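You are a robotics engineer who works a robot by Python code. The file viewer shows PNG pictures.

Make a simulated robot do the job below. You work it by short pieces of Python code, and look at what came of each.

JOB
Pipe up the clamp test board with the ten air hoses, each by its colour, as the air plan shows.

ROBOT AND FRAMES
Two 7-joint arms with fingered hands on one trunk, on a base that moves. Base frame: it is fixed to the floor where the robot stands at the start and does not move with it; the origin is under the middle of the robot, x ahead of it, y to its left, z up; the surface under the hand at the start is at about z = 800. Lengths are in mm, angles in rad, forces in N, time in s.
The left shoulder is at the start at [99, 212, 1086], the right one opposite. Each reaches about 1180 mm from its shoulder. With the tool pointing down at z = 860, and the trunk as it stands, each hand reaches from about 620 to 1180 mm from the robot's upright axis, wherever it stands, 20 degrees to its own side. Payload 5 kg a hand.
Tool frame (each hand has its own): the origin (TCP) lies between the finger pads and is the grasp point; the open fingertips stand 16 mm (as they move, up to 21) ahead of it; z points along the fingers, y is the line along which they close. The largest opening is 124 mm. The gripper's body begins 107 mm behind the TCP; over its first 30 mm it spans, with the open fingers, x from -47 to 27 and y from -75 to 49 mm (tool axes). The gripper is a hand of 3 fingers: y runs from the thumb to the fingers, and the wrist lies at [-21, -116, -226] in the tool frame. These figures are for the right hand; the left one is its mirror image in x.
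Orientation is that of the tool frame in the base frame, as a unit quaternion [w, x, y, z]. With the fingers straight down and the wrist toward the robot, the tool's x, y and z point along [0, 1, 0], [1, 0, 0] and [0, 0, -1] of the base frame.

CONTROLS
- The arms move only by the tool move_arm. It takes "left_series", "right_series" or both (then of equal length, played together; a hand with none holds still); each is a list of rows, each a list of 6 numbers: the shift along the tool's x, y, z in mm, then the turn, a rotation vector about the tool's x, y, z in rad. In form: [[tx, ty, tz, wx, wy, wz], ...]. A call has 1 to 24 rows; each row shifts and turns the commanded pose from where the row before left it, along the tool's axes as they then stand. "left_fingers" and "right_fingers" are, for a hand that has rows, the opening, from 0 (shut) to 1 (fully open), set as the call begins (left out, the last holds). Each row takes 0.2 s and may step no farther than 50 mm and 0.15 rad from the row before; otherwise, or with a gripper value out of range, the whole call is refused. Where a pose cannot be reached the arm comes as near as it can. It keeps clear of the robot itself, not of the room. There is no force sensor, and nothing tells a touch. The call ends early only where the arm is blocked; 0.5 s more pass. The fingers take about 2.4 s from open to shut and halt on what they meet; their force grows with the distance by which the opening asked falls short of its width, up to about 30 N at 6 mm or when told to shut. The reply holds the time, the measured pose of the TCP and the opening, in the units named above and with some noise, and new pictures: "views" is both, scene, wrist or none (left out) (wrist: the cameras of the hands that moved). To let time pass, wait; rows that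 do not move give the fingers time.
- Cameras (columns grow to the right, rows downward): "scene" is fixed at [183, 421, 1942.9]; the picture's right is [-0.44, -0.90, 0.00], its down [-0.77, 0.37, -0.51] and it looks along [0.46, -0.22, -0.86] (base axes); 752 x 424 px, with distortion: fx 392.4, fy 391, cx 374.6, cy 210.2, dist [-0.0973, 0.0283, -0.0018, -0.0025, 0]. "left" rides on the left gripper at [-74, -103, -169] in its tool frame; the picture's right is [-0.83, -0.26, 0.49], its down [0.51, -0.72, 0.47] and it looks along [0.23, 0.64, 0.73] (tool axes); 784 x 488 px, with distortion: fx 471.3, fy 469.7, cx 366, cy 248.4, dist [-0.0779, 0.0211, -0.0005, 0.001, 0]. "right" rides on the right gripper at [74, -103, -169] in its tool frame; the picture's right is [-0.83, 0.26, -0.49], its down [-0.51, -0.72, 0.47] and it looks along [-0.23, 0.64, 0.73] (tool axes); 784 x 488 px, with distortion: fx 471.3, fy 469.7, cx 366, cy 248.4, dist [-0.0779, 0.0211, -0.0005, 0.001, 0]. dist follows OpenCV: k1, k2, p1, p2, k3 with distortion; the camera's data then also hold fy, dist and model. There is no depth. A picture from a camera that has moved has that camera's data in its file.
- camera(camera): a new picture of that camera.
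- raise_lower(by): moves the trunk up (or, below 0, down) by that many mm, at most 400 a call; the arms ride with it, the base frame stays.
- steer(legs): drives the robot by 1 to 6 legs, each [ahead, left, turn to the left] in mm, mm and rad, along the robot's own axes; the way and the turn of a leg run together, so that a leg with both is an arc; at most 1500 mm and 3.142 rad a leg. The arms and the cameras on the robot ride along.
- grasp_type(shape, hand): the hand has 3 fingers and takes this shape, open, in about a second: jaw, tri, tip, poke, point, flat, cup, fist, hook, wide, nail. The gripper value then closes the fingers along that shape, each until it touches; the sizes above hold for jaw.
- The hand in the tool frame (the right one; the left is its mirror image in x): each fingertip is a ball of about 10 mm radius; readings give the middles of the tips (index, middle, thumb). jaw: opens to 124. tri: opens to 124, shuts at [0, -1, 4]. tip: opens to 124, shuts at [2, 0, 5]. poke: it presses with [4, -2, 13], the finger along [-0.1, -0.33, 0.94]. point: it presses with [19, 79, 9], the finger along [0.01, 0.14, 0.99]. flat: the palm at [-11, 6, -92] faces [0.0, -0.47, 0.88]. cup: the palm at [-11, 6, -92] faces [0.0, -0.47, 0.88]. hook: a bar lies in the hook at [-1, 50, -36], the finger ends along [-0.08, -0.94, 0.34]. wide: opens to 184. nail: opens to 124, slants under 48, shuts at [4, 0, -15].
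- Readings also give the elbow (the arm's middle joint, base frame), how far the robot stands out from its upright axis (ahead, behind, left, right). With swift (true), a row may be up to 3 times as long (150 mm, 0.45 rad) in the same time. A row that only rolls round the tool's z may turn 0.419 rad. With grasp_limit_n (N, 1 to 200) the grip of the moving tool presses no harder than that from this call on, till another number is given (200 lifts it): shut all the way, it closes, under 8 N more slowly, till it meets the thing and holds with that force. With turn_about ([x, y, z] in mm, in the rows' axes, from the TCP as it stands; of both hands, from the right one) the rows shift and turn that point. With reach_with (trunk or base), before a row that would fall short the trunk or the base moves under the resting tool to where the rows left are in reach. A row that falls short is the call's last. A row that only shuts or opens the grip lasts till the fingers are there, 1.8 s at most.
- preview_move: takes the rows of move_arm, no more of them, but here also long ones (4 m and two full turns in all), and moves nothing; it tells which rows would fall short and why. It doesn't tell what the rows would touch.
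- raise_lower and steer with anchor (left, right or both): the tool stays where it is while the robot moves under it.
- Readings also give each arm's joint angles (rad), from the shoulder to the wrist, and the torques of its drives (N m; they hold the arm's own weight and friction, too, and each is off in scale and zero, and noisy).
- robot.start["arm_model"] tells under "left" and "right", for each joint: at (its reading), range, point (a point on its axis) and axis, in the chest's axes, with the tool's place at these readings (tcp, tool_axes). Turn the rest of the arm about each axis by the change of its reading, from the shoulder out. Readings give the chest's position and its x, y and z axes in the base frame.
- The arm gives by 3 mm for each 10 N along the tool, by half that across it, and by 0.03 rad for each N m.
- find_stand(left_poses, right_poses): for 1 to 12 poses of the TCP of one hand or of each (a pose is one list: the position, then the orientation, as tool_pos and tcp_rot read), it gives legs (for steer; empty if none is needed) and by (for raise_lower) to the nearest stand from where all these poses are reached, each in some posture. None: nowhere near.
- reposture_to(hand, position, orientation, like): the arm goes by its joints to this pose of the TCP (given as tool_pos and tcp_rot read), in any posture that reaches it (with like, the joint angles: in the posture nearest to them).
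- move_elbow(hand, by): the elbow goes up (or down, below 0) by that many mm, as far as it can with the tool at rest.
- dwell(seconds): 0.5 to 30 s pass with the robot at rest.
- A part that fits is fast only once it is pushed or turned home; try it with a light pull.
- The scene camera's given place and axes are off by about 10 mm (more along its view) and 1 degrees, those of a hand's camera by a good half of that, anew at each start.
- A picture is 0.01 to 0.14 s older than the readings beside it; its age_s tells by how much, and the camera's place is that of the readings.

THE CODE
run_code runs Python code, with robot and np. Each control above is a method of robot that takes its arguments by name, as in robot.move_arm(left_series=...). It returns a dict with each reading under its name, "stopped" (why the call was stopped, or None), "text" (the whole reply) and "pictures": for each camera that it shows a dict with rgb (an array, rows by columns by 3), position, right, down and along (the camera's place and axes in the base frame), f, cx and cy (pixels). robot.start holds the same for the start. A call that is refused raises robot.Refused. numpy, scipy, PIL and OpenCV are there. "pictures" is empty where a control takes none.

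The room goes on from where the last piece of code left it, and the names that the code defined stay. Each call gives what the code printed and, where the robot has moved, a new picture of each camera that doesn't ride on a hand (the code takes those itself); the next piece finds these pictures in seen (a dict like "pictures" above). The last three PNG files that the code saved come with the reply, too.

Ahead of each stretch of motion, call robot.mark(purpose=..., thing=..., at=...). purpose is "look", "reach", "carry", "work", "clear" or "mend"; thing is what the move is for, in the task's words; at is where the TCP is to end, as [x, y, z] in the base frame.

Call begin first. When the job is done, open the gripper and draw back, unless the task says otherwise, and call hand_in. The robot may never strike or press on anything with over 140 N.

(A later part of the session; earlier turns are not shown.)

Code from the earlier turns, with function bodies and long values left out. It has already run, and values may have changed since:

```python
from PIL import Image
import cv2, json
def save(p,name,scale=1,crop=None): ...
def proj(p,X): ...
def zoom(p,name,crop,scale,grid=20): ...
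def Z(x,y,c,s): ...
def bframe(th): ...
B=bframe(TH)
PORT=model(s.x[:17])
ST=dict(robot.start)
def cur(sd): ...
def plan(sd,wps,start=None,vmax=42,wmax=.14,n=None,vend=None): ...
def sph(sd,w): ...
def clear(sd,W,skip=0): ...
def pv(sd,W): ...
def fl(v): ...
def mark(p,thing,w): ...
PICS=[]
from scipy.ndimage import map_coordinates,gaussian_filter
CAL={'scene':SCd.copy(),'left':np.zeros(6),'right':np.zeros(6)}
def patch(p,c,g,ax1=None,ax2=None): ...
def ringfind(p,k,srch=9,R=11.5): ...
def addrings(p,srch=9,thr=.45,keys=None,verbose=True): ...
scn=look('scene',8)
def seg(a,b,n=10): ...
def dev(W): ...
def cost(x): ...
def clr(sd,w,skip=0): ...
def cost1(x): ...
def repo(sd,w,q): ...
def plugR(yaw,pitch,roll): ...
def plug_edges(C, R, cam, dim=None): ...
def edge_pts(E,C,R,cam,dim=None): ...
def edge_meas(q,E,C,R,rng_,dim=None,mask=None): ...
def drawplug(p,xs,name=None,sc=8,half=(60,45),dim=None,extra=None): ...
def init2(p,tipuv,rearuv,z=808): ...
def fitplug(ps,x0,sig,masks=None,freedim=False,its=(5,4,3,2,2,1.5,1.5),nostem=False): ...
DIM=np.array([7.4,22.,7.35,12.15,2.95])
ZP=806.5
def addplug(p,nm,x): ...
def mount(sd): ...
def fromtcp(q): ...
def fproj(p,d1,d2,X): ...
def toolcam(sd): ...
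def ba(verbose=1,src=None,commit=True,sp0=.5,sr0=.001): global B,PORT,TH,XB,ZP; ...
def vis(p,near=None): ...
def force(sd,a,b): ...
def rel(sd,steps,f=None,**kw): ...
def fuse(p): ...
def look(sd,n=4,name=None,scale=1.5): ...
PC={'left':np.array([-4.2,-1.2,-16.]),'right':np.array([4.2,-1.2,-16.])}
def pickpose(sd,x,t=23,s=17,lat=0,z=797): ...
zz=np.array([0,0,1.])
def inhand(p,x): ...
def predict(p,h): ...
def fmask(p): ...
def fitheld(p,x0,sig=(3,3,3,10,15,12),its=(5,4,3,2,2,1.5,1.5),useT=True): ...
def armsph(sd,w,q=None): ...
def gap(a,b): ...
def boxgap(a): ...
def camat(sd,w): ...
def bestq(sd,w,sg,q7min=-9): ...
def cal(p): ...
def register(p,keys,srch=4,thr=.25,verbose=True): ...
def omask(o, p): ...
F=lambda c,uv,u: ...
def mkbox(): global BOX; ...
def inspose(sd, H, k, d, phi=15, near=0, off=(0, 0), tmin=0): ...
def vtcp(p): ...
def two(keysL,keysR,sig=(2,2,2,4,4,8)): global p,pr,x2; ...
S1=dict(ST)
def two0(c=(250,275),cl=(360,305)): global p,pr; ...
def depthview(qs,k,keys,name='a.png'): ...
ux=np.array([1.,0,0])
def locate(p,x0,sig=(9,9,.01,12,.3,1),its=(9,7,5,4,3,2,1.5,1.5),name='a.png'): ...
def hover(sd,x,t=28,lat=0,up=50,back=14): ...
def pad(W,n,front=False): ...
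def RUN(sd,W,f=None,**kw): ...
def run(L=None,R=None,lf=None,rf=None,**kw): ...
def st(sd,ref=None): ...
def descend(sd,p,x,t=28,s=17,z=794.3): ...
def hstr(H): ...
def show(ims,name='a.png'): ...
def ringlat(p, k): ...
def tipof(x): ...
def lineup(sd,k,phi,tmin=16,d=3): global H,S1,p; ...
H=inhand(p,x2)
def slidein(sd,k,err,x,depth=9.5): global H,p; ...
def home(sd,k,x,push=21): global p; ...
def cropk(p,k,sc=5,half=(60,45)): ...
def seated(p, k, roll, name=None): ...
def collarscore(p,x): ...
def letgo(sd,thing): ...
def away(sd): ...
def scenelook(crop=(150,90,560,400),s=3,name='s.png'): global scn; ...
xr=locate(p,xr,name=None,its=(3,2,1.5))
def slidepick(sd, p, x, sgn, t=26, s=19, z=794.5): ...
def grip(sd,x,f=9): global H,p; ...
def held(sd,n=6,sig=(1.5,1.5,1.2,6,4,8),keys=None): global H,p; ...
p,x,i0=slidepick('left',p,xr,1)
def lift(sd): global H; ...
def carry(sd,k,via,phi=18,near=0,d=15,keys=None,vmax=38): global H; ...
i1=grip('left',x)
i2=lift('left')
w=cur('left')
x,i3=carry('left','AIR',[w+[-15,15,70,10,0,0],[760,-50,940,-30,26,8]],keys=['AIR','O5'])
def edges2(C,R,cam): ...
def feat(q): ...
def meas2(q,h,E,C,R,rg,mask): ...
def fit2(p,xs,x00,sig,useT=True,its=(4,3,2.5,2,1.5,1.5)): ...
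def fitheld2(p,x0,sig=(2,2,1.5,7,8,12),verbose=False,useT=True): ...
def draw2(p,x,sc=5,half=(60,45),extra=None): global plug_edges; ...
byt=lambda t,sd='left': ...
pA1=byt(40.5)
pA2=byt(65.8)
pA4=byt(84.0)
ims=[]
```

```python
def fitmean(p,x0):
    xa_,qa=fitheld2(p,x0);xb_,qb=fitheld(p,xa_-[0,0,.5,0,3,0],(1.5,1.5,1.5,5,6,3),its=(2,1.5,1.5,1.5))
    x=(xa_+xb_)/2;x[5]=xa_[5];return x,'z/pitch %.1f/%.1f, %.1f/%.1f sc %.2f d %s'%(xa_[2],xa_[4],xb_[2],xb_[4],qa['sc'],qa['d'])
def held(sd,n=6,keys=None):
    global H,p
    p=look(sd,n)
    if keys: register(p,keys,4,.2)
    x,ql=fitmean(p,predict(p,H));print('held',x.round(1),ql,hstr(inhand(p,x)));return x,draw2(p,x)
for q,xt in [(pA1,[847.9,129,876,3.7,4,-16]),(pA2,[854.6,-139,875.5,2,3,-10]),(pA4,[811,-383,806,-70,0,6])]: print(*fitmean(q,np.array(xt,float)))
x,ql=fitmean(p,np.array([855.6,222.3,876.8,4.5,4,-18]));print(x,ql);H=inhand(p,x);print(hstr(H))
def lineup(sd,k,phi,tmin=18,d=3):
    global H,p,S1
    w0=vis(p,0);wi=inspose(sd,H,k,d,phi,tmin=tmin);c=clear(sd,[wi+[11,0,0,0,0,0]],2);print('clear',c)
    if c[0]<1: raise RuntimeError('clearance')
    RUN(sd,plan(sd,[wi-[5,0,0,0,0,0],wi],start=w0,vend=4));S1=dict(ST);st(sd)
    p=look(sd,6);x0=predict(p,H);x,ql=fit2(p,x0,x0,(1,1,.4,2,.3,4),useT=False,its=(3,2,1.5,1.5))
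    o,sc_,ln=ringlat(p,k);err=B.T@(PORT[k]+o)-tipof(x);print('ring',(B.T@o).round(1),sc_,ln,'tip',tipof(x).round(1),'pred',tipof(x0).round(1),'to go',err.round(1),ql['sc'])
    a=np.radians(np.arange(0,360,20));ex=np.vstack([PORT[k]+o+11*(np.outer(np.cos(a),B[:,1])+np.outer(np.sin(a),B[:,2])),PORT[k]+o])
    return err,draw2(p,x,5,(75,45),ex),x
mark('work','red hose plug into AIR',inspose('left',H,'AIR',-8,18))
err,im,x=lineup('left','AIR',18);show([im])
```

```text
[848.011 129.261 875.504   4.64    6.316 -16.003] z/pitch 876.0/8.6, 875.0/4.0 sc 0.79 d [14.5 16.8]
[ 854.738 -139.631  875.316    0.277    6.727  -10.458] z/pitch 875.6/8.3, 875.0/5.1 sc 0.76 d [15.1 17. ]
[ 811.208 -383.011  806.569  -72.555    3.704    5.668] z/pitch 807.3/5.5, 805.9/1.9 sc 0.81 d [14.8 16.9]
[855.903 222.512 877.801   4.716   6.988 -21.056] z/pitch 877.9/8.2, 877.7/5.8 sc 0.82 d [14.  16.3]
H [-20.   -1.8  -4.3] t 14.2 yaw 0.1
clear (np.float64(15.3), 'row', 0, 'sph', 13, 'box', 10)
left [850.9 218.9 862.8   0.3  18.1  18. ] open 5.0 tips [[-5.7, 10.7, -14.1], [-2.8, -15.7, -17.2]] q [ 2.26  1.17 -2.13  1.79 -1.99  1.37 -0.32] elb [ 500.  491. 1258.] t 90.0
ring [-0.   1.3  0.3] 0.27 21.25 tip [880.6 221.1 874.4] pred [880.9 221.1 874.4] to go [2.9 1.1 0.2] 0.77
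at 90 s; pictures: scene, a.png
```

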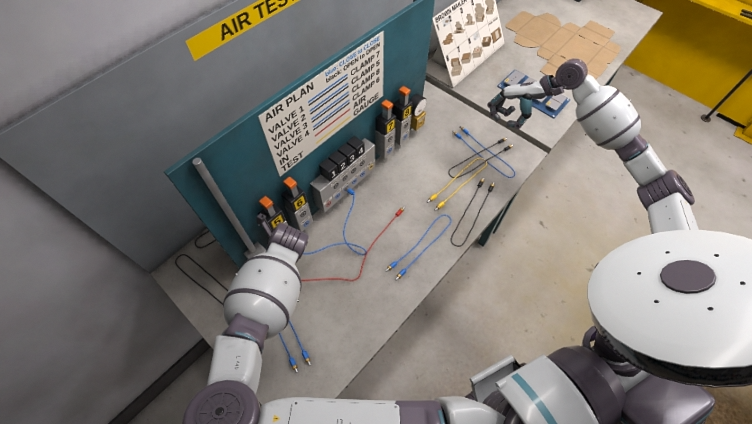

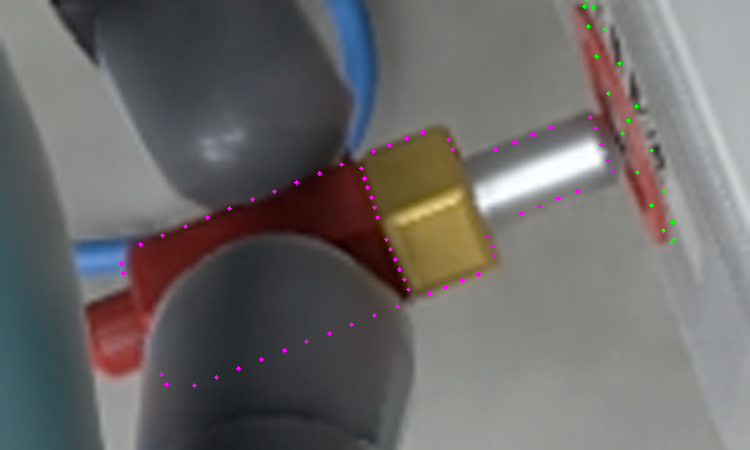

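```python
def gapscan(p,k,x0):
    # where the brass collar lies along the port's axis
    best=max(((collarscore(p,np.r_[(B.T@PORT[k])[0]-g,x0[1]+dv,x0[2],0,0,0]),g,dv) for g in np.arange(-2,16,.25) for dv in(-1.5,0,1.5)),key=lambda t:t[0])
    al=[g for g in np.arange(-2,16,.25) if collarscore(p,np.r_[(B.T@PORT[k])[0]-g,x0[1]+best[2],x0[2],0,0,0])>best[0]-.08]
    return float(np.mean(al)),round(best[0],2)
def slidein(sd,k,err,x,depth=7.5,f=16):
    global H,p
    H=inhand(p,x);d=err[0]+depth
    rel(sd,[[.6,err[1],err[2]],[(d-.6)*.35,0,0],[(d-.6)*.35,0,0],[(d-.6)*.3,0,0]],0,grasp_limit_n=f);st(sd,S1)
    p=look(sd,6);x0=predict(p,H);g,sc_=gapscan(p,k,x0);x=x0.copy();x[0]=(B.T@PORT[k])[0]-g
    print('gap',round(g,1),sc_,'slip',round(x[0]-x0[0],1));return x,cropk(p,k)
err[2]+=.4
x,im=slidein('left','AIR',err,x,7);show([im])
```

```text
left [861.3 220.  865.1   0.2  18.4  18. ] open 3.7 tips [[-6.1, 11.7, -12.6], [-2.6, -15.2, -17.0]] q [ 2.25  1.16 -2.12  1.77 -1.98  1.36 -0.34] elb [ 506.  488. 1258.] t 91.3 F [-6.4 -1.2 -0.6]
gap 6.8 0.85 slip -1.0
at 91 s; pictures: scene, a.png
```

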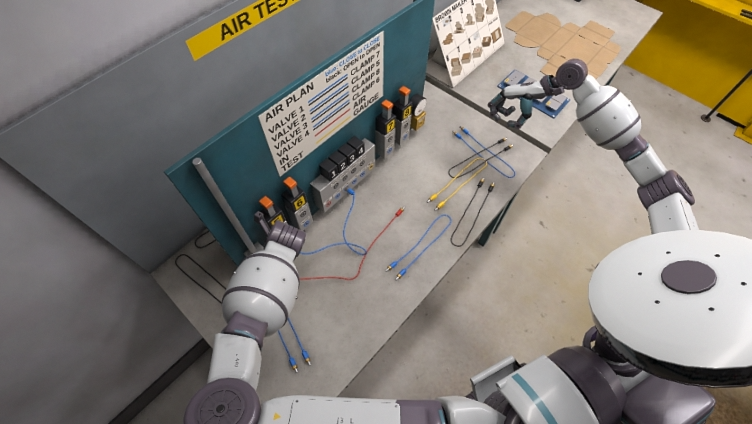

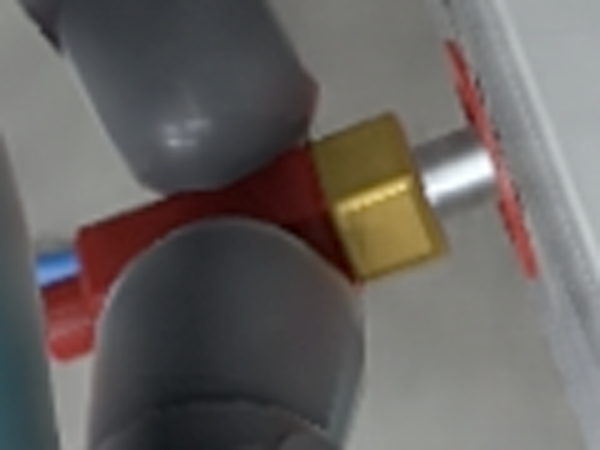

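```python
def home(sd,k,x,end=19,dphi=0):
    global p
    pp,RR=vtcp(p);pc=B.T@(pp+RR@PC[sd]);P5=B.T@PORT[k];F=force(sd,S1,ST)[0];pc[0]+=np.clip(-F[0]*.3,0,4)
    o=B.T@ringlat(p,k)[0];o=o if np.linalg.norm(o)<2.5 else 0*o
    tgt=np.r_[x[0]-39,P5[1]+o[1],P5[2]+.5];d=tgt-pc;push=P5[0]-end-tgt[0];print('shift',d.round(1),'push',round(push,1))
    rel(sd,[[-1,0,0],d*[.4,.2,.2]+[1,0,0],d*[.4,.5,.5],d*[.2,.3,.3]],.16,grasp_limit_n=200);S2=dict(ST);p0=look(sd,4);g0=gapscan(p0,k,tgt);print('free gap',g0)
    if g0[0]>9.5 or g0[1]<.4: show([cropk(p0,k)]);raise RuntimeError('plug not seen in port')
    rel(sd,[[.5,0,0],[1.5,0,0]]+[[(push-2)*f,0,0] for f in(.24,.24,.2,.18,.14)],.025);st(sd,S2);p=look(sd,6);print('home gap',gapscan(p,k,tgt))
    return [cropk(p0,k),cropk(p,k)]
ims=home('left','AIR',x);show(ims)
```

```text
shift [-23.1  -2.2  -6.1] push 26.8
free gap (6.625, np.float64(0.86))
left [857.8 217.9 860.6   0.1  18.4  17.8] open 5.5 tips [[-6.2, 11.9, -13.9], [3.6, -15.0, -17.4]] q [ 2.28  1.16 -2.15  1.77 -1.98  1.35 -0.33] elb [ 507.  486. 1261.] t 95.9 F [-21.2  -2.6   0.3]
home gap (1.0, np.float64(0.87))
at 96 s; pictures: scene, a.png
```

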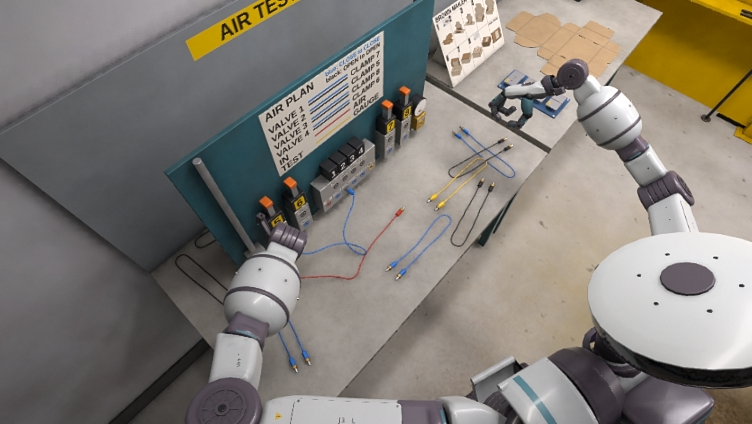

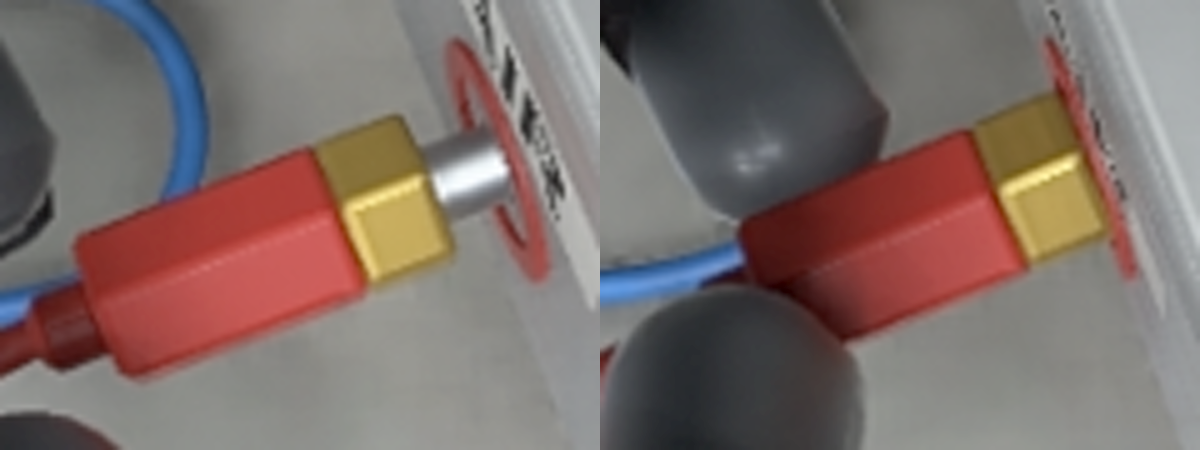

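```python
def scplug(tip,rear): 
    x=init2(scn,tip,rear,ZP);return x
scn=look('scene',6)
x2b=scplug(Z(882,940,(150,215),6),Z(843,853,(150,215),6));x2a=scplug(Z(961,897,(150,215),6),Z(920,812,(150,215),6));print(x2a,x2b)
def travel(sd,via,wh,thing,other=None,vmax=40):
    w,wa=away(sd);W=plan(sd,[wa]+list(via)+[wh+[0,0,25,0,0,0],wh],start=w,vmax=vmax,wmax=.148);return go(sd,W,thing,other)
def go(sd,W,thing,other=None,purpose='reach'):
    o='left' if sd=='right' else 'right';c=clear(sd,W[1:],2)
    if other is None:
        g=min(gap(sph(sd,w),armsph(o,cur(o),np.array(ST[o+'_joint angles']))) for w in W);t=pv(sd,W)
    else:
        n=max(len(W),len(other))-1;W=pad(W,n,True);other=pad(other,n);g=min(gap(sph(sd,a),sph(o,b)) for a,b in zip(W,other));t=pv(sd,W)
        t2=pv(o,other);t=t if t2.startswith('every') else t2;c=min(c,clear(o,other[1:],2),key=lambda c:c[0])
    print(len(W),c,round(g),t.split('\n')[0])
    if not t.startswith('every') or c[0]<5 or g<20: raise RuntimeError('path')
    mark(purpose,thing,W[-1])
    if other is None: RUN(sd,W)
    else: run(*((W,other) if sd=='left' else (other,W)));st(o)
    st(sd)
letgo('left','red hose plug in AIR')
travel('left',[[740,280,925,40,24,5],[660,320,900,125,26,0]],hover('left',x2b,26),'blue hose, first plug (to valve 1 CLOSE)')
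p=look('left',name='l.png',scale=1.1);x=locate(p,x2b,name=None);drawplug(p,[x],'a.png',5,(70,45))
```

```text
[592.646 322.429 805.414 162.17    0.      0.   ] [605.469 360.673 805.414 161.464   0.      0.   ]
23 (np.float64(16.0), 'row', 14, 'sph', 12, 'box', 5) 675 every row is in reach
left [ 632.5  351.1  844.7 -198.8   26.1   -0.1] open 24.0 tips [[-5.2, 22.1, -14.0], [-3.3, -21.6, -17.6]] q [ 2.07  1.44 -2.02  1.54 -0.85  1.52  1.69] elb [ 406.  573. 1219.] t 101.9
plug [607.4 359.3 805.4 170.9   0.    0.1] (0.8, 17, 73)
at 102 s; pictures: scene, l.png, a.png
```

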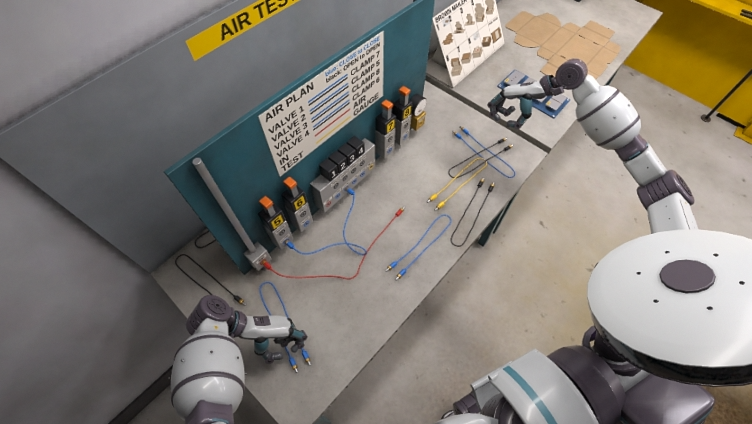

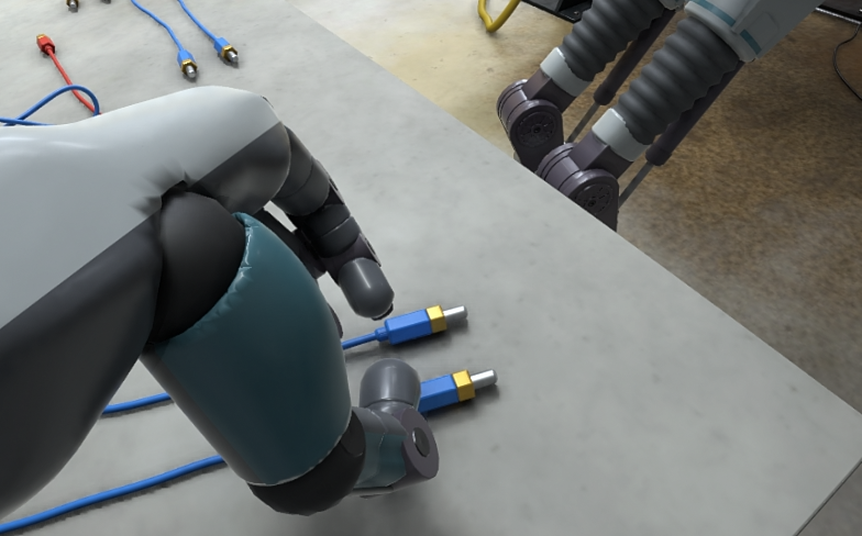

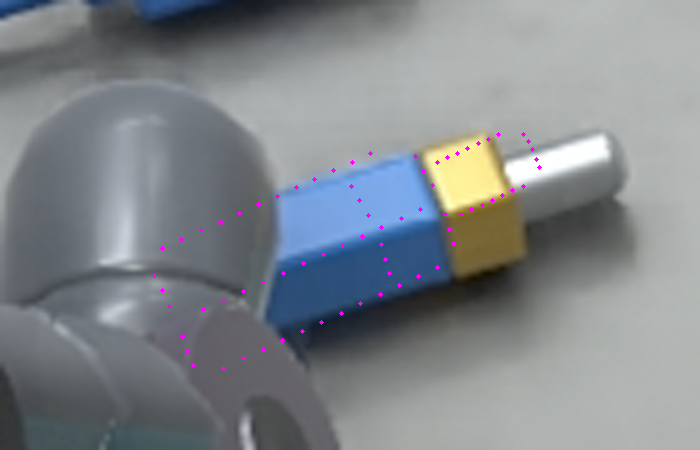

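```python
def locate(p,x0,r=12,dyaw=(0,-12,12),name=None,sig=None,its=None):
    m=fmask(p) if p['st'][p['side']+'_opening']<50 else None;C=[]
    for du in np.arange(-r,r+.1,2):
        for dv in np.arange(-r,r+.1,2):
            y=np.r_[x0[0]+du,x0[1]+dv,ZP,x0[3],0,0];C.append((collarscore2(p,y,m)-.004*np.hypot(du,dv),y))
    C.sort(key=lambda c:-c[0]);out=[]
    for s_,y in C[:2]:
        for dy in dyaw:
            x,ql=fitplug([p],y+[0,0,0,dy,0,0],[5,5,.01,15,.3,1],masks=[m] if m is not None else None,its=(5,4,3,2,1.5,1.5));out.append((ql[1]*(.5+collarscore2(p,x,m)),x,ql))
    s_,x,ql=max(out,key=lambda o:o[0]);print('plug',x.round(1),ql,'collar',round(collarscore2(p,x,m),2))
    if ql[0]>.5: show([drawplug(p,[x],sc=5,half=(70,45))]);raise RuntimeError('poor fit')
    return x
def collarscore2(p,x,m):
    if '_c' not in p or p['_c'][0] is not CAL[p['side']] or p['_c'][2] is not p.get('e'): p['_c']=(CAL[p['side']],cal(p),p.get('e'))
    q=p['_c'][1];R=plugR(*x[3:6]);C=B@x[:3];d=q['position']-C;sdv=np.cross(R[:,0],d);sdv/=np.linalg.norm(sdv);up=np.cross(sdv,R[:,0])
    g=np.array([(s,y,5.5) for s in(-1,-2.5,-4,-6) for y in(-5.5,-3,3,5.5)]+[(s,y,0) for s in(2,4) for y in(-5,-3,3,5)]+[(s,y,5.5) for s in(-9,-11) for y in(-5,-3,3,5)]+[(s,y,0) for s in(-2,-5) for y in(-9,9)])
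    uv=np.clip(fproj(q,np.zeros(6),np.zeros(6),C+g@np.array([R[:,0],sdv,up])).round().astype(int),0,[783,487]);ok=~m[uv[:,1],uv[:,0]] if m is not None else np.ones(len(g),bool)
    c=q['rgb'][uv[:,1],uv[:,0]].astype(float);b=np.clip((np.minimum(c[:,0],c[:,1])-c[:,2])/(c.mean(1)+10)/.35,0,1);f=lambda a,z:(b[a:z]*ok[a:z]).sum()/max(ok[a:z].sum(),1)
    return f(0,16)*min(1,ok[:16].sum()/6)-f(16,24)-(0 if YEL else .5)*f(24,32)-.5*f(32,36)
YEL=False
def collarscore(p,x):
    if '_m' not in p: p['_m']=fmask(p)
    return collarscore2(p,x,p['_m'])
def slidepick(sd,p,x,sgn,t=26,s=19,z=794.5):
    w0=vis(p,x[3]);P_=lambda lat,zz_,dy=0:pickpose(sd,x,t,s=s,lat=sgn*lat,z=zz_)+[0,0,0,sgn*dy,0,0]
    W=plan(sd,[P_(1.5,826),P_(2.5,804)],start=w0,vend=6);W=np.vstack([W,P_(8,802,1),P_(13,799.5,2),P_(18,796.5,3),P_(20,z,4)])
    print('clear',clear(sd,W[-1:],4));RUN(sd,W);st(sd,p['st']);q=look(sd)
    l=np.array([-np.sin(np.radians(x[3])),np.cos(np.radians(x[3])),0]);x0=x.copy();x0[:3]+=l*sgn*20;x0[3]+=sgn*4
    x1=locate(q,x0,6,(0,-7,7));d=pickpose(sd,x1,t,s=18)-vis(q,x1[3]);a=np.radians(x1[3]);off=np.array([d[0]*np.cos(a)+d[1]*np.sin(a),-d[0]*np.sin(a)+d[1]*np.cos(a),d[3],vis(q)[2]-z]);print('off along,lat,yaw,z',off.round(1))
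    return q,x1,drawplug(q,[x1],sc=5,half=(60,45)),off
x=locate(p,x2b)
p,x,i0,off=slidepick('left',p,x,-1);show([i0])
```

```text
plug [600.5 363.6 805.4 161.1   0.   -0.6] (0.29, 55, 73) collar 0.92
clear (np.float64(5.9), 'row', 0, 'sph', 5, 'box', 0)
left [ 619.9  375.6  796.4 -202.5   25.9   -0.2] open 23.8 tips [[-5.2, 22.1, -14.0], [-3.3, -21.6, -17.6]] q [ 1.98  1.42 -2.03  1.49 -0.86  1.48  1.55] elb [ 413.  567. 1208.] t 103.8 F [ 1.2 -0.7  4.4]
plug [604.5 374.9 805.4 158.1   0.   -2.2] (0.35, 57, 73) collar 0.91
off along,lat,yaw,z [-0.2  7.6  0.6  1.6]
at 104 s; pictures: scene, a.png
```

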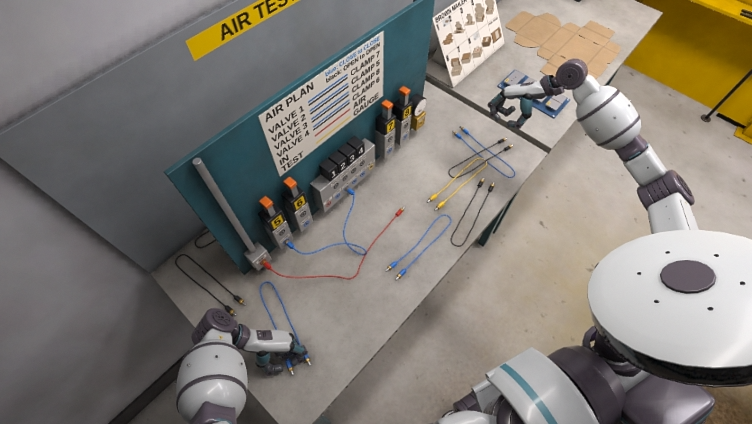

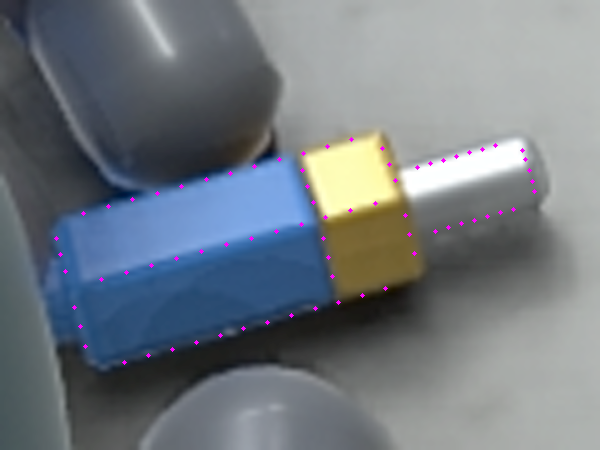

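```python
def grip(sd,x,f=9):
    global H,p
    rel(sd,[[0,0,0]]*4,0,grasp_limit_n=f);st(sd);p=look(sd)
    pp,RR=vtcp(p);T=np.array(ST[sd+'_fingertips']);c=B.T@(pp+RR@(T[[0,2]].mean(0)+[0,.8,0]));a=np.array([np.cos(np.radians(x[3])),np.sin(np.radians(x[3])),0]);l=np.cross(zz,a)
    x0=np.r_[x[:2],ZP,x[3],0,0];x0[:3]+=l*((c-x0[:3])@l)
    xx,ql=max((fitplug([p],x0+[0,0,0,dy,0,0],[3,3,.3,6,1,5],masks=[fmask(p)],its=(5,4,3,2,1.5,1.5)) for dy in(0,-5,5)),key=lambda o:o[1][1]);H=inhand(p,xx);print('gripped',xx.round(1),ql,hstr(H));return drawplug(p,[xx],sc=5,half=(60,45))
i1=grip('left',x)
mark('carry','blue hose, first plug, to valve 1 CLOSE',inspose('left',H,'C1',15,18))
i2=lift('left');w=cur('left')
x,i3=carry('left','C1',[w+[5,-25,70,-15,0,0],[650,130,940,-275,26,5]],near=-360,keys=['C1','O1','IN','O2']);show([i1,i2,i3]);save(p,'l.png',1.1)
```

```text
left [ 620.3  376.   796.3 -202.5   25.9   -0.1] open 8.5 tips [[-6.3, 12.3, -14.4], [-3.8, -17.1, -16.9]] q [ 1.98  1.42 -2.03  1.49 -0.87  1.48  1.56] elb [ 413.  567. 1208.] t 105.1
gripped [607.8 383.9 805.4 152.7  -0.3  -1. ] (0.32, 43, 73) H [-17.5  -2.1  -2. ] t 26.0 yaw -4.7
left [ 619.8  374.9  819.3 -202.7   25.8   -0.1] open 6.0 tips [[-5.6, 10.2, -13.9], [-2.4, -15.8, -16.0]] q [ 2.01  1.44 -2.    1.52 -0.88  1.52  1.59] elb [ 404.  573. 1215.] t 106.2
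held [607.3 383.9 829.6 152.    4.6   0.3] z/pitch 829.9/5.7, 829.4/3.4 sc 0.79 d [13.4 15.6] H [-17.8  -3.4  -3.1] t 21.1 yaw -5.4
22 (np.float64(37.8), 'row', 19, 'sph', 8, 'box', 2) 383 every row is in reach
left [838.9 -98.4 863.1   5.3  19.   17.7] open 4.0 tips [[-5.6, 10.2, -13.9], [-4.0, -16.3, -15.6]] q [ 2.13  0.58 -2.    1.57 -1.81  1.52  0.08] elb [ 619.  237. 1256.] t 110.9
reg left ['O1', 'O2'] [ 0.7  0.5 -0.3] [ 0.2 -0.4 -0.1] 0.7
held [855.4 -96.7 872.8   7.5   3.5 -26.5] z/pitch 873.1/5.7, 872.5/1.3 sc 0.79 d [14.2 16.5] H [-18.6  -1.9  -3.5] t 14.9 yaw 1.0
tip [867.4 -95.1 873.6] port [883.5 -96.8 874.3]
at 111 s; pictures: scene, a.png, l.png
```

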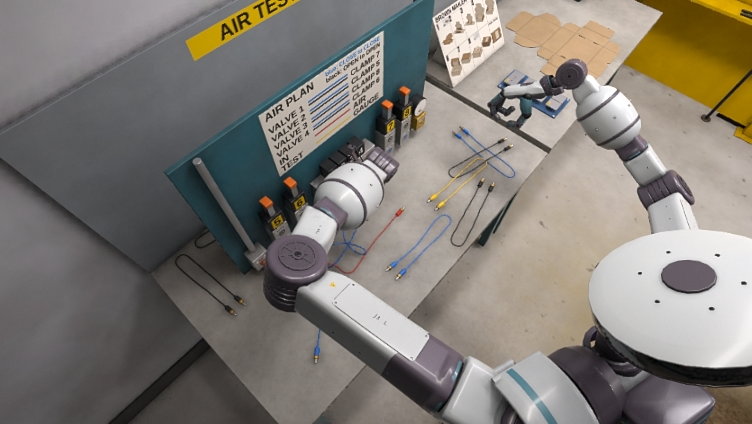

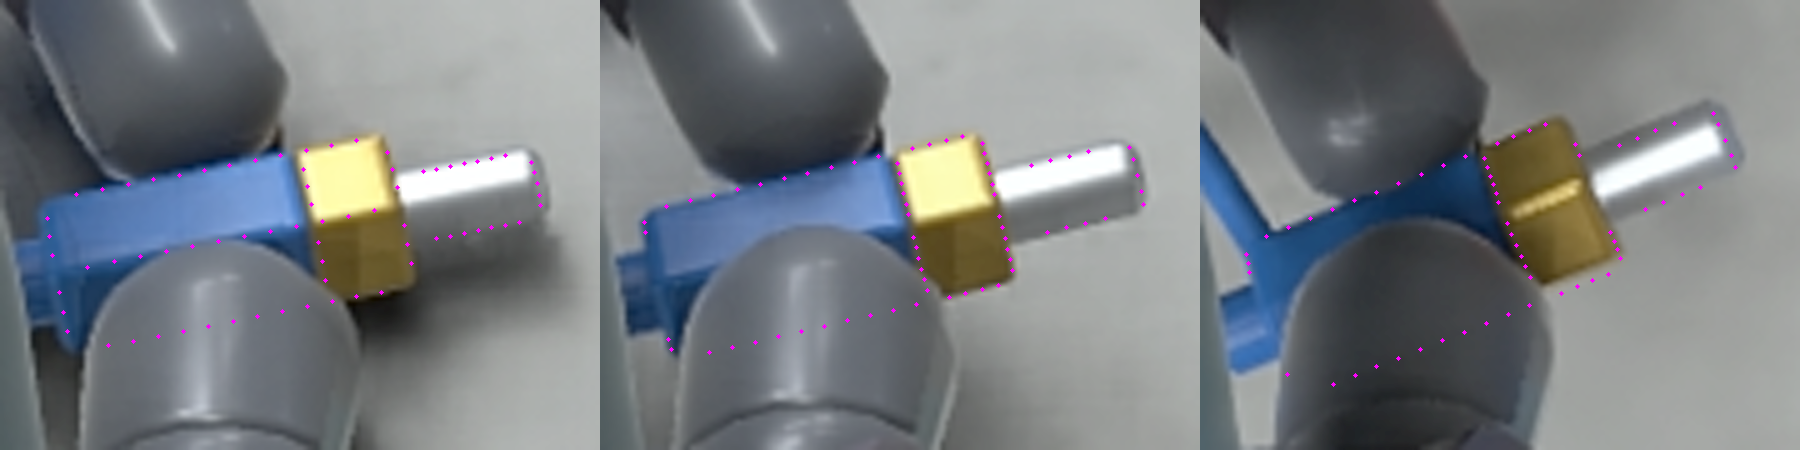

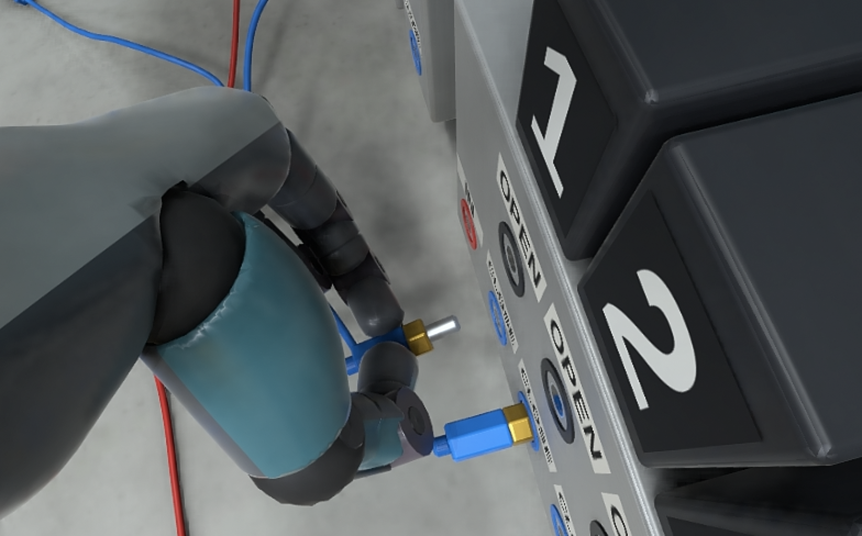

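```python
def plugin(sd,k,thing,phi=18,dz=.3,tmin=18,end=19):
    mark('work',thing,inspose(sd,H,k,-8,phi,tmin=tmin))
    err,i0,x=lineup(sd,k,phi,tmin);err[2]+=dz
    if np.abs(err[1:]).max()>3: show([i0]);raise RuntimeError('line-up doubtful')
    x,i1=slidein(sd,k,err,x,7.3)
    if (B.T@PORT[k])[0]-x[0]>8.3: show([i0,i1]);raise RuntimeError('not entered')
    ims=home(sd,k,x,end);show([cv2.resize(i,None,fx=.7,fy=.7,interpolation=cv2.INTER_AREA) for i in [i0]+ims])
plugin('left','C1','blue hose plug into valve 1 CLOSE')
```

```text
clear (np.float64(11.8), 'row', 0, 'sph', 2, 'box', 2)
left [852.8 -95.3 864.1  -0.8  18.8  17.8] open 3.7 tips [[-5.6, 10.2, -13.9], [-4.0, -16.3, -15.6]] q [ 2.14  0.6  -2.    1.57 -1.84  1.48 -0.04] elb [ 616.  245. 1256.] t 111.8
ring [-0.   0.6  0.1] 0.26 21.25 tip [881.3 -94.9 874.5] pred [881.4 -95.1 874.5] to go [ 2.2 -1.3 -0.1] 0.73
left [860.2 -97.8 865.5  -0.7  18.8  17.8] open 3.4 tips [[-6.3, 11.5, -13.1], [-3.3, -15.7, -15.9]] q [ 2.14  0.6  -2.    1.54 -1.84  1.47 -0.05] elb [ 620.  242. 1255.] t 113.0 F [-3.4  0.  -2.1]
gap 7.4 1.0 slip -0.4
shift [-22.5  -2.9  -6.2] push 27.4
free gap (6.25, np.float64(1.0))
left [ 863.8 -100.1  862.9   -0.8   18.7   18.1] open 6.4 tips [[-5.7, 12.7, -13.7], [-1.0, -15.4, -17.6]] q [ 2.13  0.59 -1.99  1.52 -1.84  1.47 -0.06] elb [ 619.  239. 1254.] t 117.6 F [-10.4   3.2   5.7]
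home gap (1.375, np.float64(1.0))
at 118 s; pictures: scene, a.png
```

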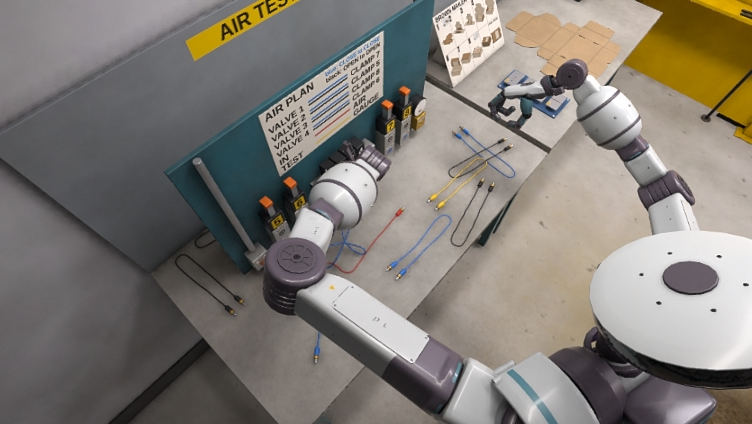

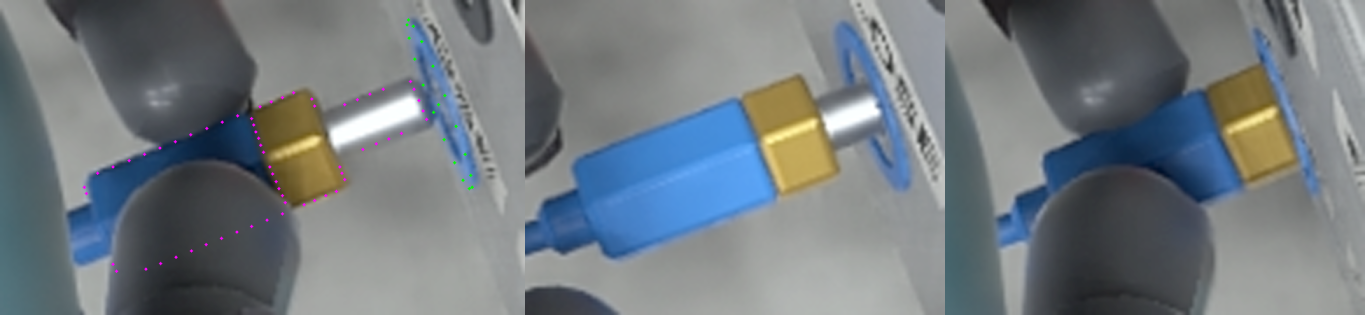

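```python
def letgo(sd,thing,k=None):
    mark('clear',thing,cur(sd)+[-30,0,40,0,0,0]);rel(sd,[-6*ux,-6*ux],.19)
    if k: 
        q=look(sd,6);print('released gap',gapscan(q,k,B.T@(PORT[k]+ringlat(q,k)[0]*0)));return q
q=letgo('left','blue hose plug in valve 1 CLOSE','C1');qq=dict(q);zoom(q,'a.png',(330,250,480,430),5,0)
scenelook((290,170,440,380),5)
```

```text
released gap (1.625, np.float64(1.0))
at 119 s; pictures: scene, a.png, s.png
```

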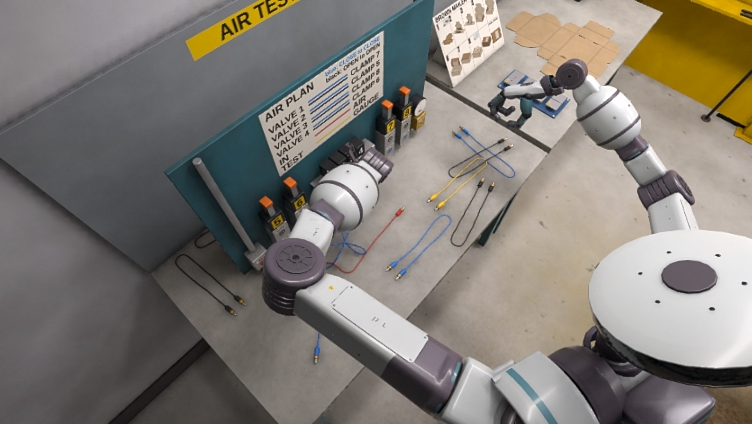

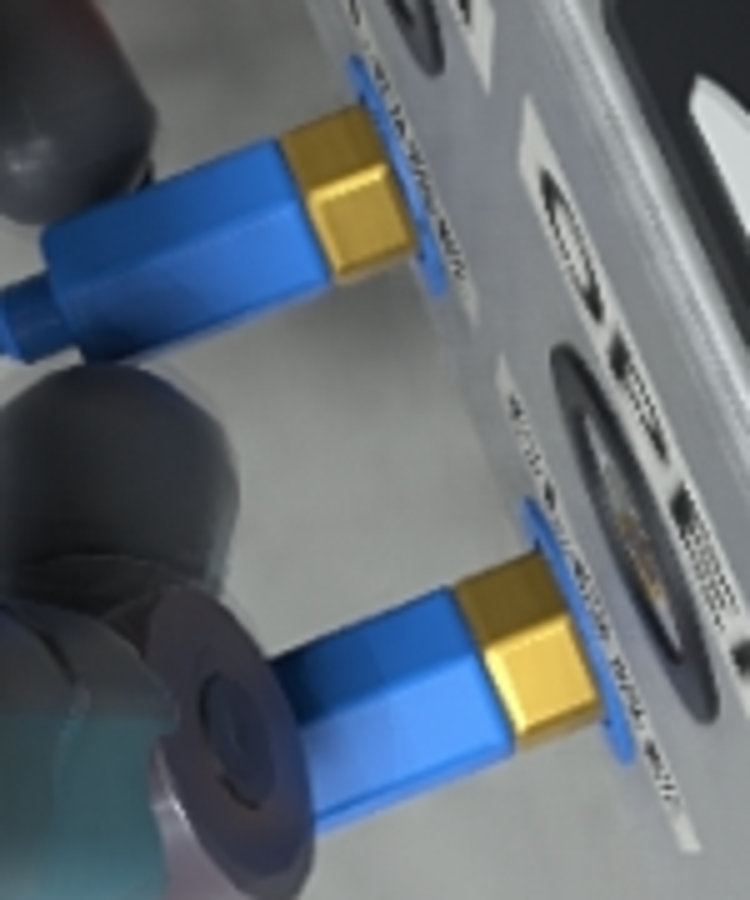

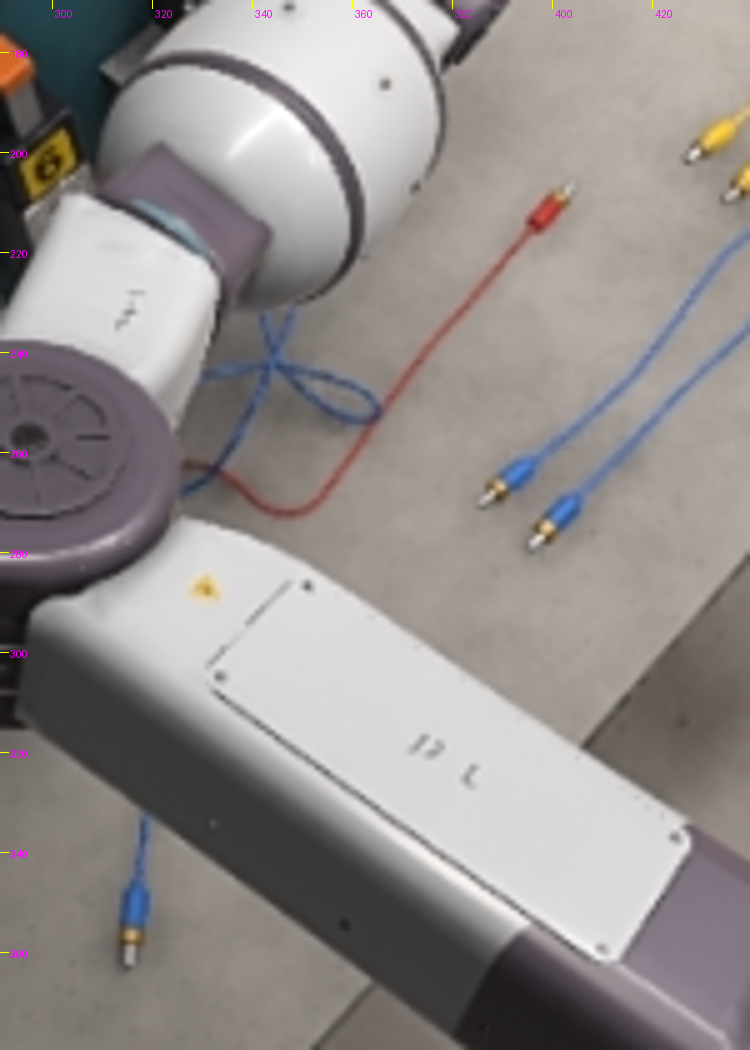

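```python
xe=scplug(Z(573,184,(290,170),5),Z(534,224,(290,170),5));print(xe)
travel('left',[[760,-180,910,-50,24,5]],hover('left',xe,26),'red hose, second plug (to IN)')
p=look('left');x=locate(p,xe);i0=drawplug(p,[x],sc=5,half=(60,45))
def descend(sd,p,x,t=26,s=18,z=794.3):
    wp=pickpose(sd,x,t,s=s,z=z);w0=vis(p,x[3]);RUN(sd,plan(sd,[wp+[0,0,24,0,0,0],wp],start=w0,vend=5));st(sd,p['st']);return wp
def small(ims,f=.62,name='a.png'): show([cv2.resize(i,None,fx=f,fy=f,interpolation=cv2.INTER_AREA) for i in ims],name)
descend('left',p,x);i1=grip('left',x)
mark('carry','red hose, second plug, to IN',inspose('left',H,'IN',15,24))
i2=lift('left');w=cur('left')
x,i3=carry('left','IN',[w+[10,15,65,15,0,0],[765,-90,915,-20,24,14]],phi=24,keys=['O1','IN','O2']);small([i1,i2,i3],.75)
```

```text
[ 718.359 -234.635  805.414  -88.846    0.       0.   ]
14 (np.float64(25.2), 'row', 0, 'sph', 2, 'box', 2) 347 every row is in reach
left [ 717.6 -207.   842.4  -88.6   25.9    0.1] open 25.3 tips [[-5.0, 21.8, -14.5], [-3.0, -22.5, -15.7]] q [ 2.18  0.69 -2.17  2.   -2.62  0.95 -0.76] elb [ 611.  290. 1261.] t 121.7
plug [ 718.1 -233.   805.4  -84.1    0.     0.5] (0.34, 39, 73) collar 0.86
left [ 715.2 -219.1  796.3  -84.4   26.1   -0.1] open 25.5 tips [[-5.0, 21.8, -14.5], [-3.0, -23.0, -16.0]] q [ 2.07  0.64 -2.15  1.94 -2.7   1.02 -0.66] elb [ 615.  264. 1221.] t 123.0 F [ 1.8 -2.8 -1.2]
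left [ 715.4 -219.1  796.3  -84.4   26.1   -0.1] open 7.6 tips [[-6.3, 12.2, -15.1], [-3.4, -16.9, -16.6]] q [ 2.07  0.64 -2.15  1.94 -2.7   1.02 -0.66] elb [ 615.  264. 1221.] t 124.9
gripped [ 715.3 -234.1  805.6  -88.7    0.3    5.6] (0.3, 39, 73) H [-18.1  -1.8  -1.3] t 25.8 yaw -4.4
left [ 716.4 -217.4  820.6  -84.4   26.1   -0.1] open 6.6 tips [[-6.3, 12.2, -15.1], [-3.1, -16.9, -17.1]] q [ 2.11  0.65 -2.15  1.96 -2.66  1.03 -0.68] elb [ 612.  270. 1236.] t 125.9
held [ 715.8 -233.3  831.6  -89.1    4.1    6.2] z/pitch 832.1/5.9, 831.0/2.4 sc 0.87 d [15.1 17.5] H [-18.6  -2.8  -2.8] t 21.9 yaw -4.7
14 (np.float64(39.8), 'row', 11, 'sph', 8, 'box', 2) 347 every row is in reach
left [839.9 -59.  863.5   5.2  19.5  23.9] open 4.8 tips [[-6.4, 11.2, -13.9], [-4.2, -16.6, -16.2]] q [ 2.03  0.74 -1.84  1.67 -1.92  1.51  0.06] elb [ 604.  311. 1223.] t 129.0
reg left ['O1'] [-0.2  1.  -0.2] [ 0.5  0.  -0.2] 0.9
held [856.8 -55.8 873.5   3.9   3.  -21.8] z/pitch 873.6/4.1, 873.4/2.0 sc 0.86 d [14.2 16.7] H [-19.6  -2.5  -3.8] t 17.2 yaw -2.4
tip [868.9 -54.9 874.1] port [883.5 -56.7 874.3]
at 129 s; pictures: scene, a.png
```

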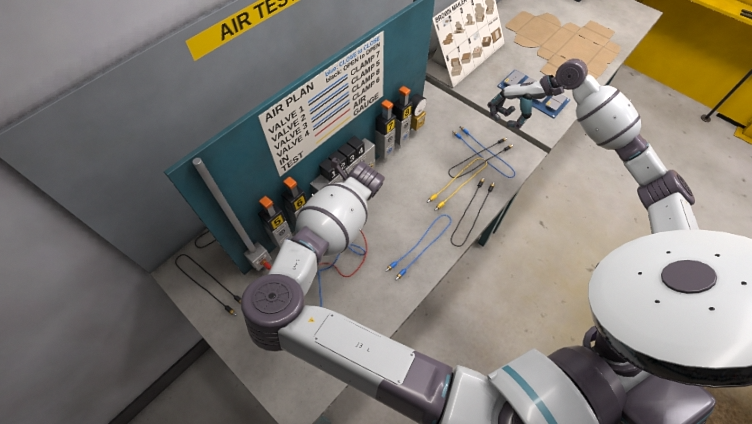

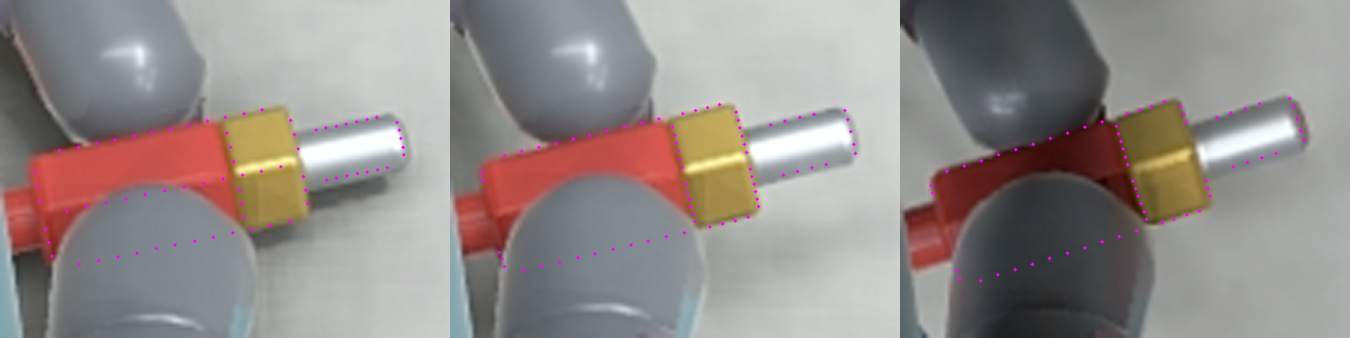

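```python
import inspect
print(PC,DIM,YEL)
scenelook((0,0,752,424),2)
```

```text
{'left': array([ -3.6,  -0.8, -15.5]), 'right': array([  4.2,  -1.2, -16. ])} [ 7.4  22.    7.35 12.15  2.95] False
at 129 s; pictures: s.png
```

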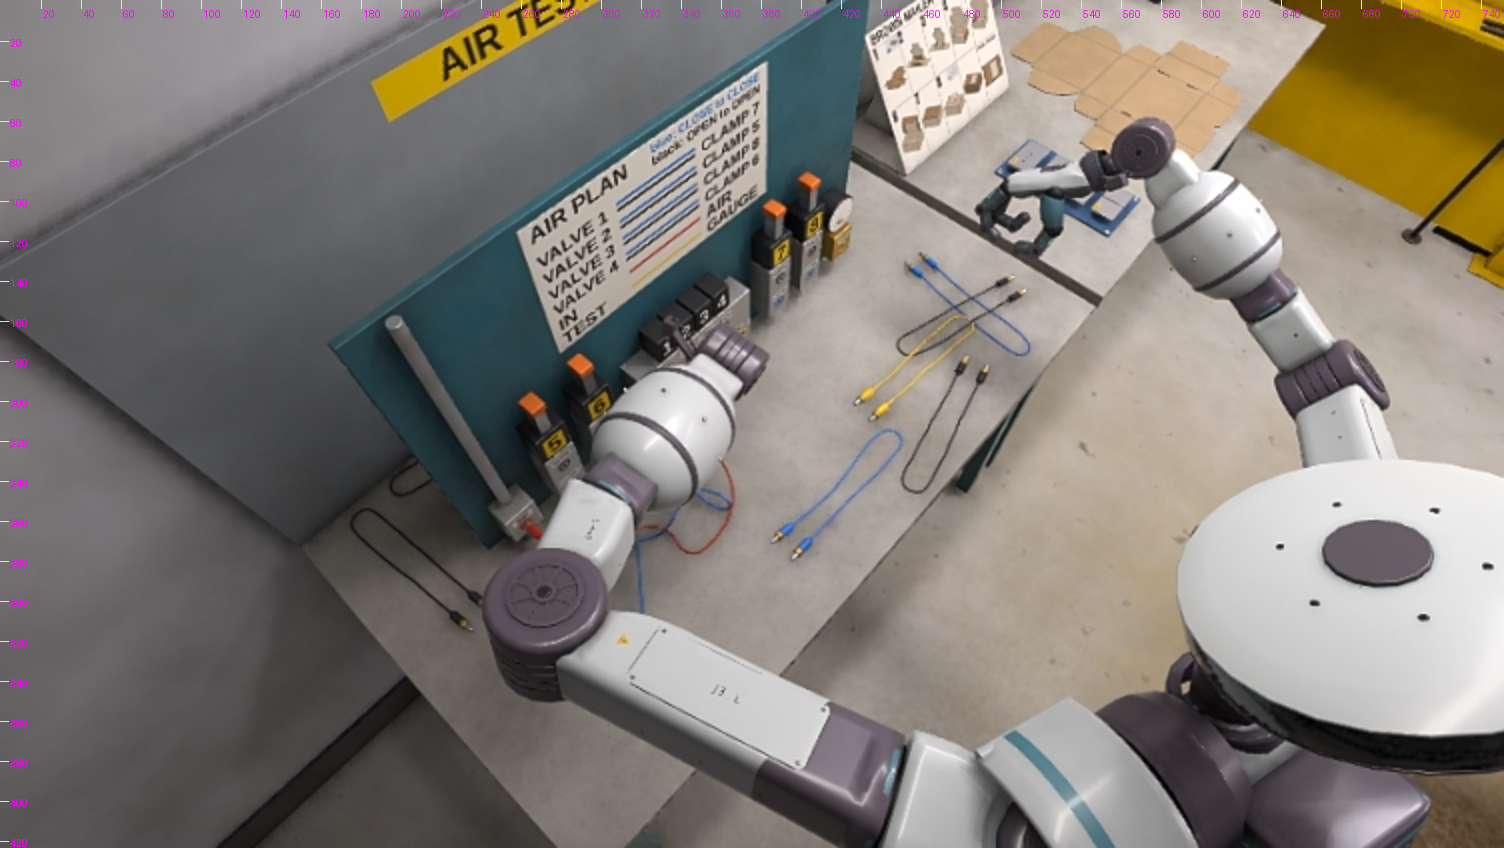

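```python
plugin('left','IN','red hose plug into IN',phi=24)
```

```text
clear (np.float64(12.9), 'row', 0, 'sph', 3, 'box', 2)
left [852.4 -58.7 865.1   2.5  17.5  24. ] open 4.7 tips [[-6.4, 11.2, -13.9], [-3.7, -16.3, -15.5]] q [ 2.06  0.74 -1.86  1.64 -1.88  1.48 -0.04] elb [ 606.  313. 1223.] t 129.9
ring [0.  2.1 0.3] 0.27 21.25 tip [881.3 -57.  874. ] pred [881.5 -57.  874.1] to go [2.2 2.4 0.6] 0.83
left [859.9 -58.9 865.5   2.5  17.5  24. ] open 4.4 tips [[-6.4, 11.2, -13.9], [-3.1, -15.0, -17.1]] q [ 2.06  0.74 -1.85  1.61 -1.88  1.48 -0.07] elb [ 606.  308. 1224.] t 131.2 F [-4.4 -0.5 -1.3]
gap 7.8 0.88 slip -1.4
shift [-23.   -2.2  -5.4] push 27.8
free gap (7.5, np.float64(0.87))
left [851.2 -60.6 861.5   2.2  17.4  23.8] open 3.4 tips [[-6.4, 12.6, -13.3], [6.6, -12.4, -18.1]] q [ 2.05  0.74 -1.85  1.62 -1.89  1.48 -0.06] elb [ 606.  308. 1218.] t 135.8 F [-39.4  -0.4  -1.7]
home gap (7.5, np.float64(0.87))
at 136 s; pictures: scene, a.png
```

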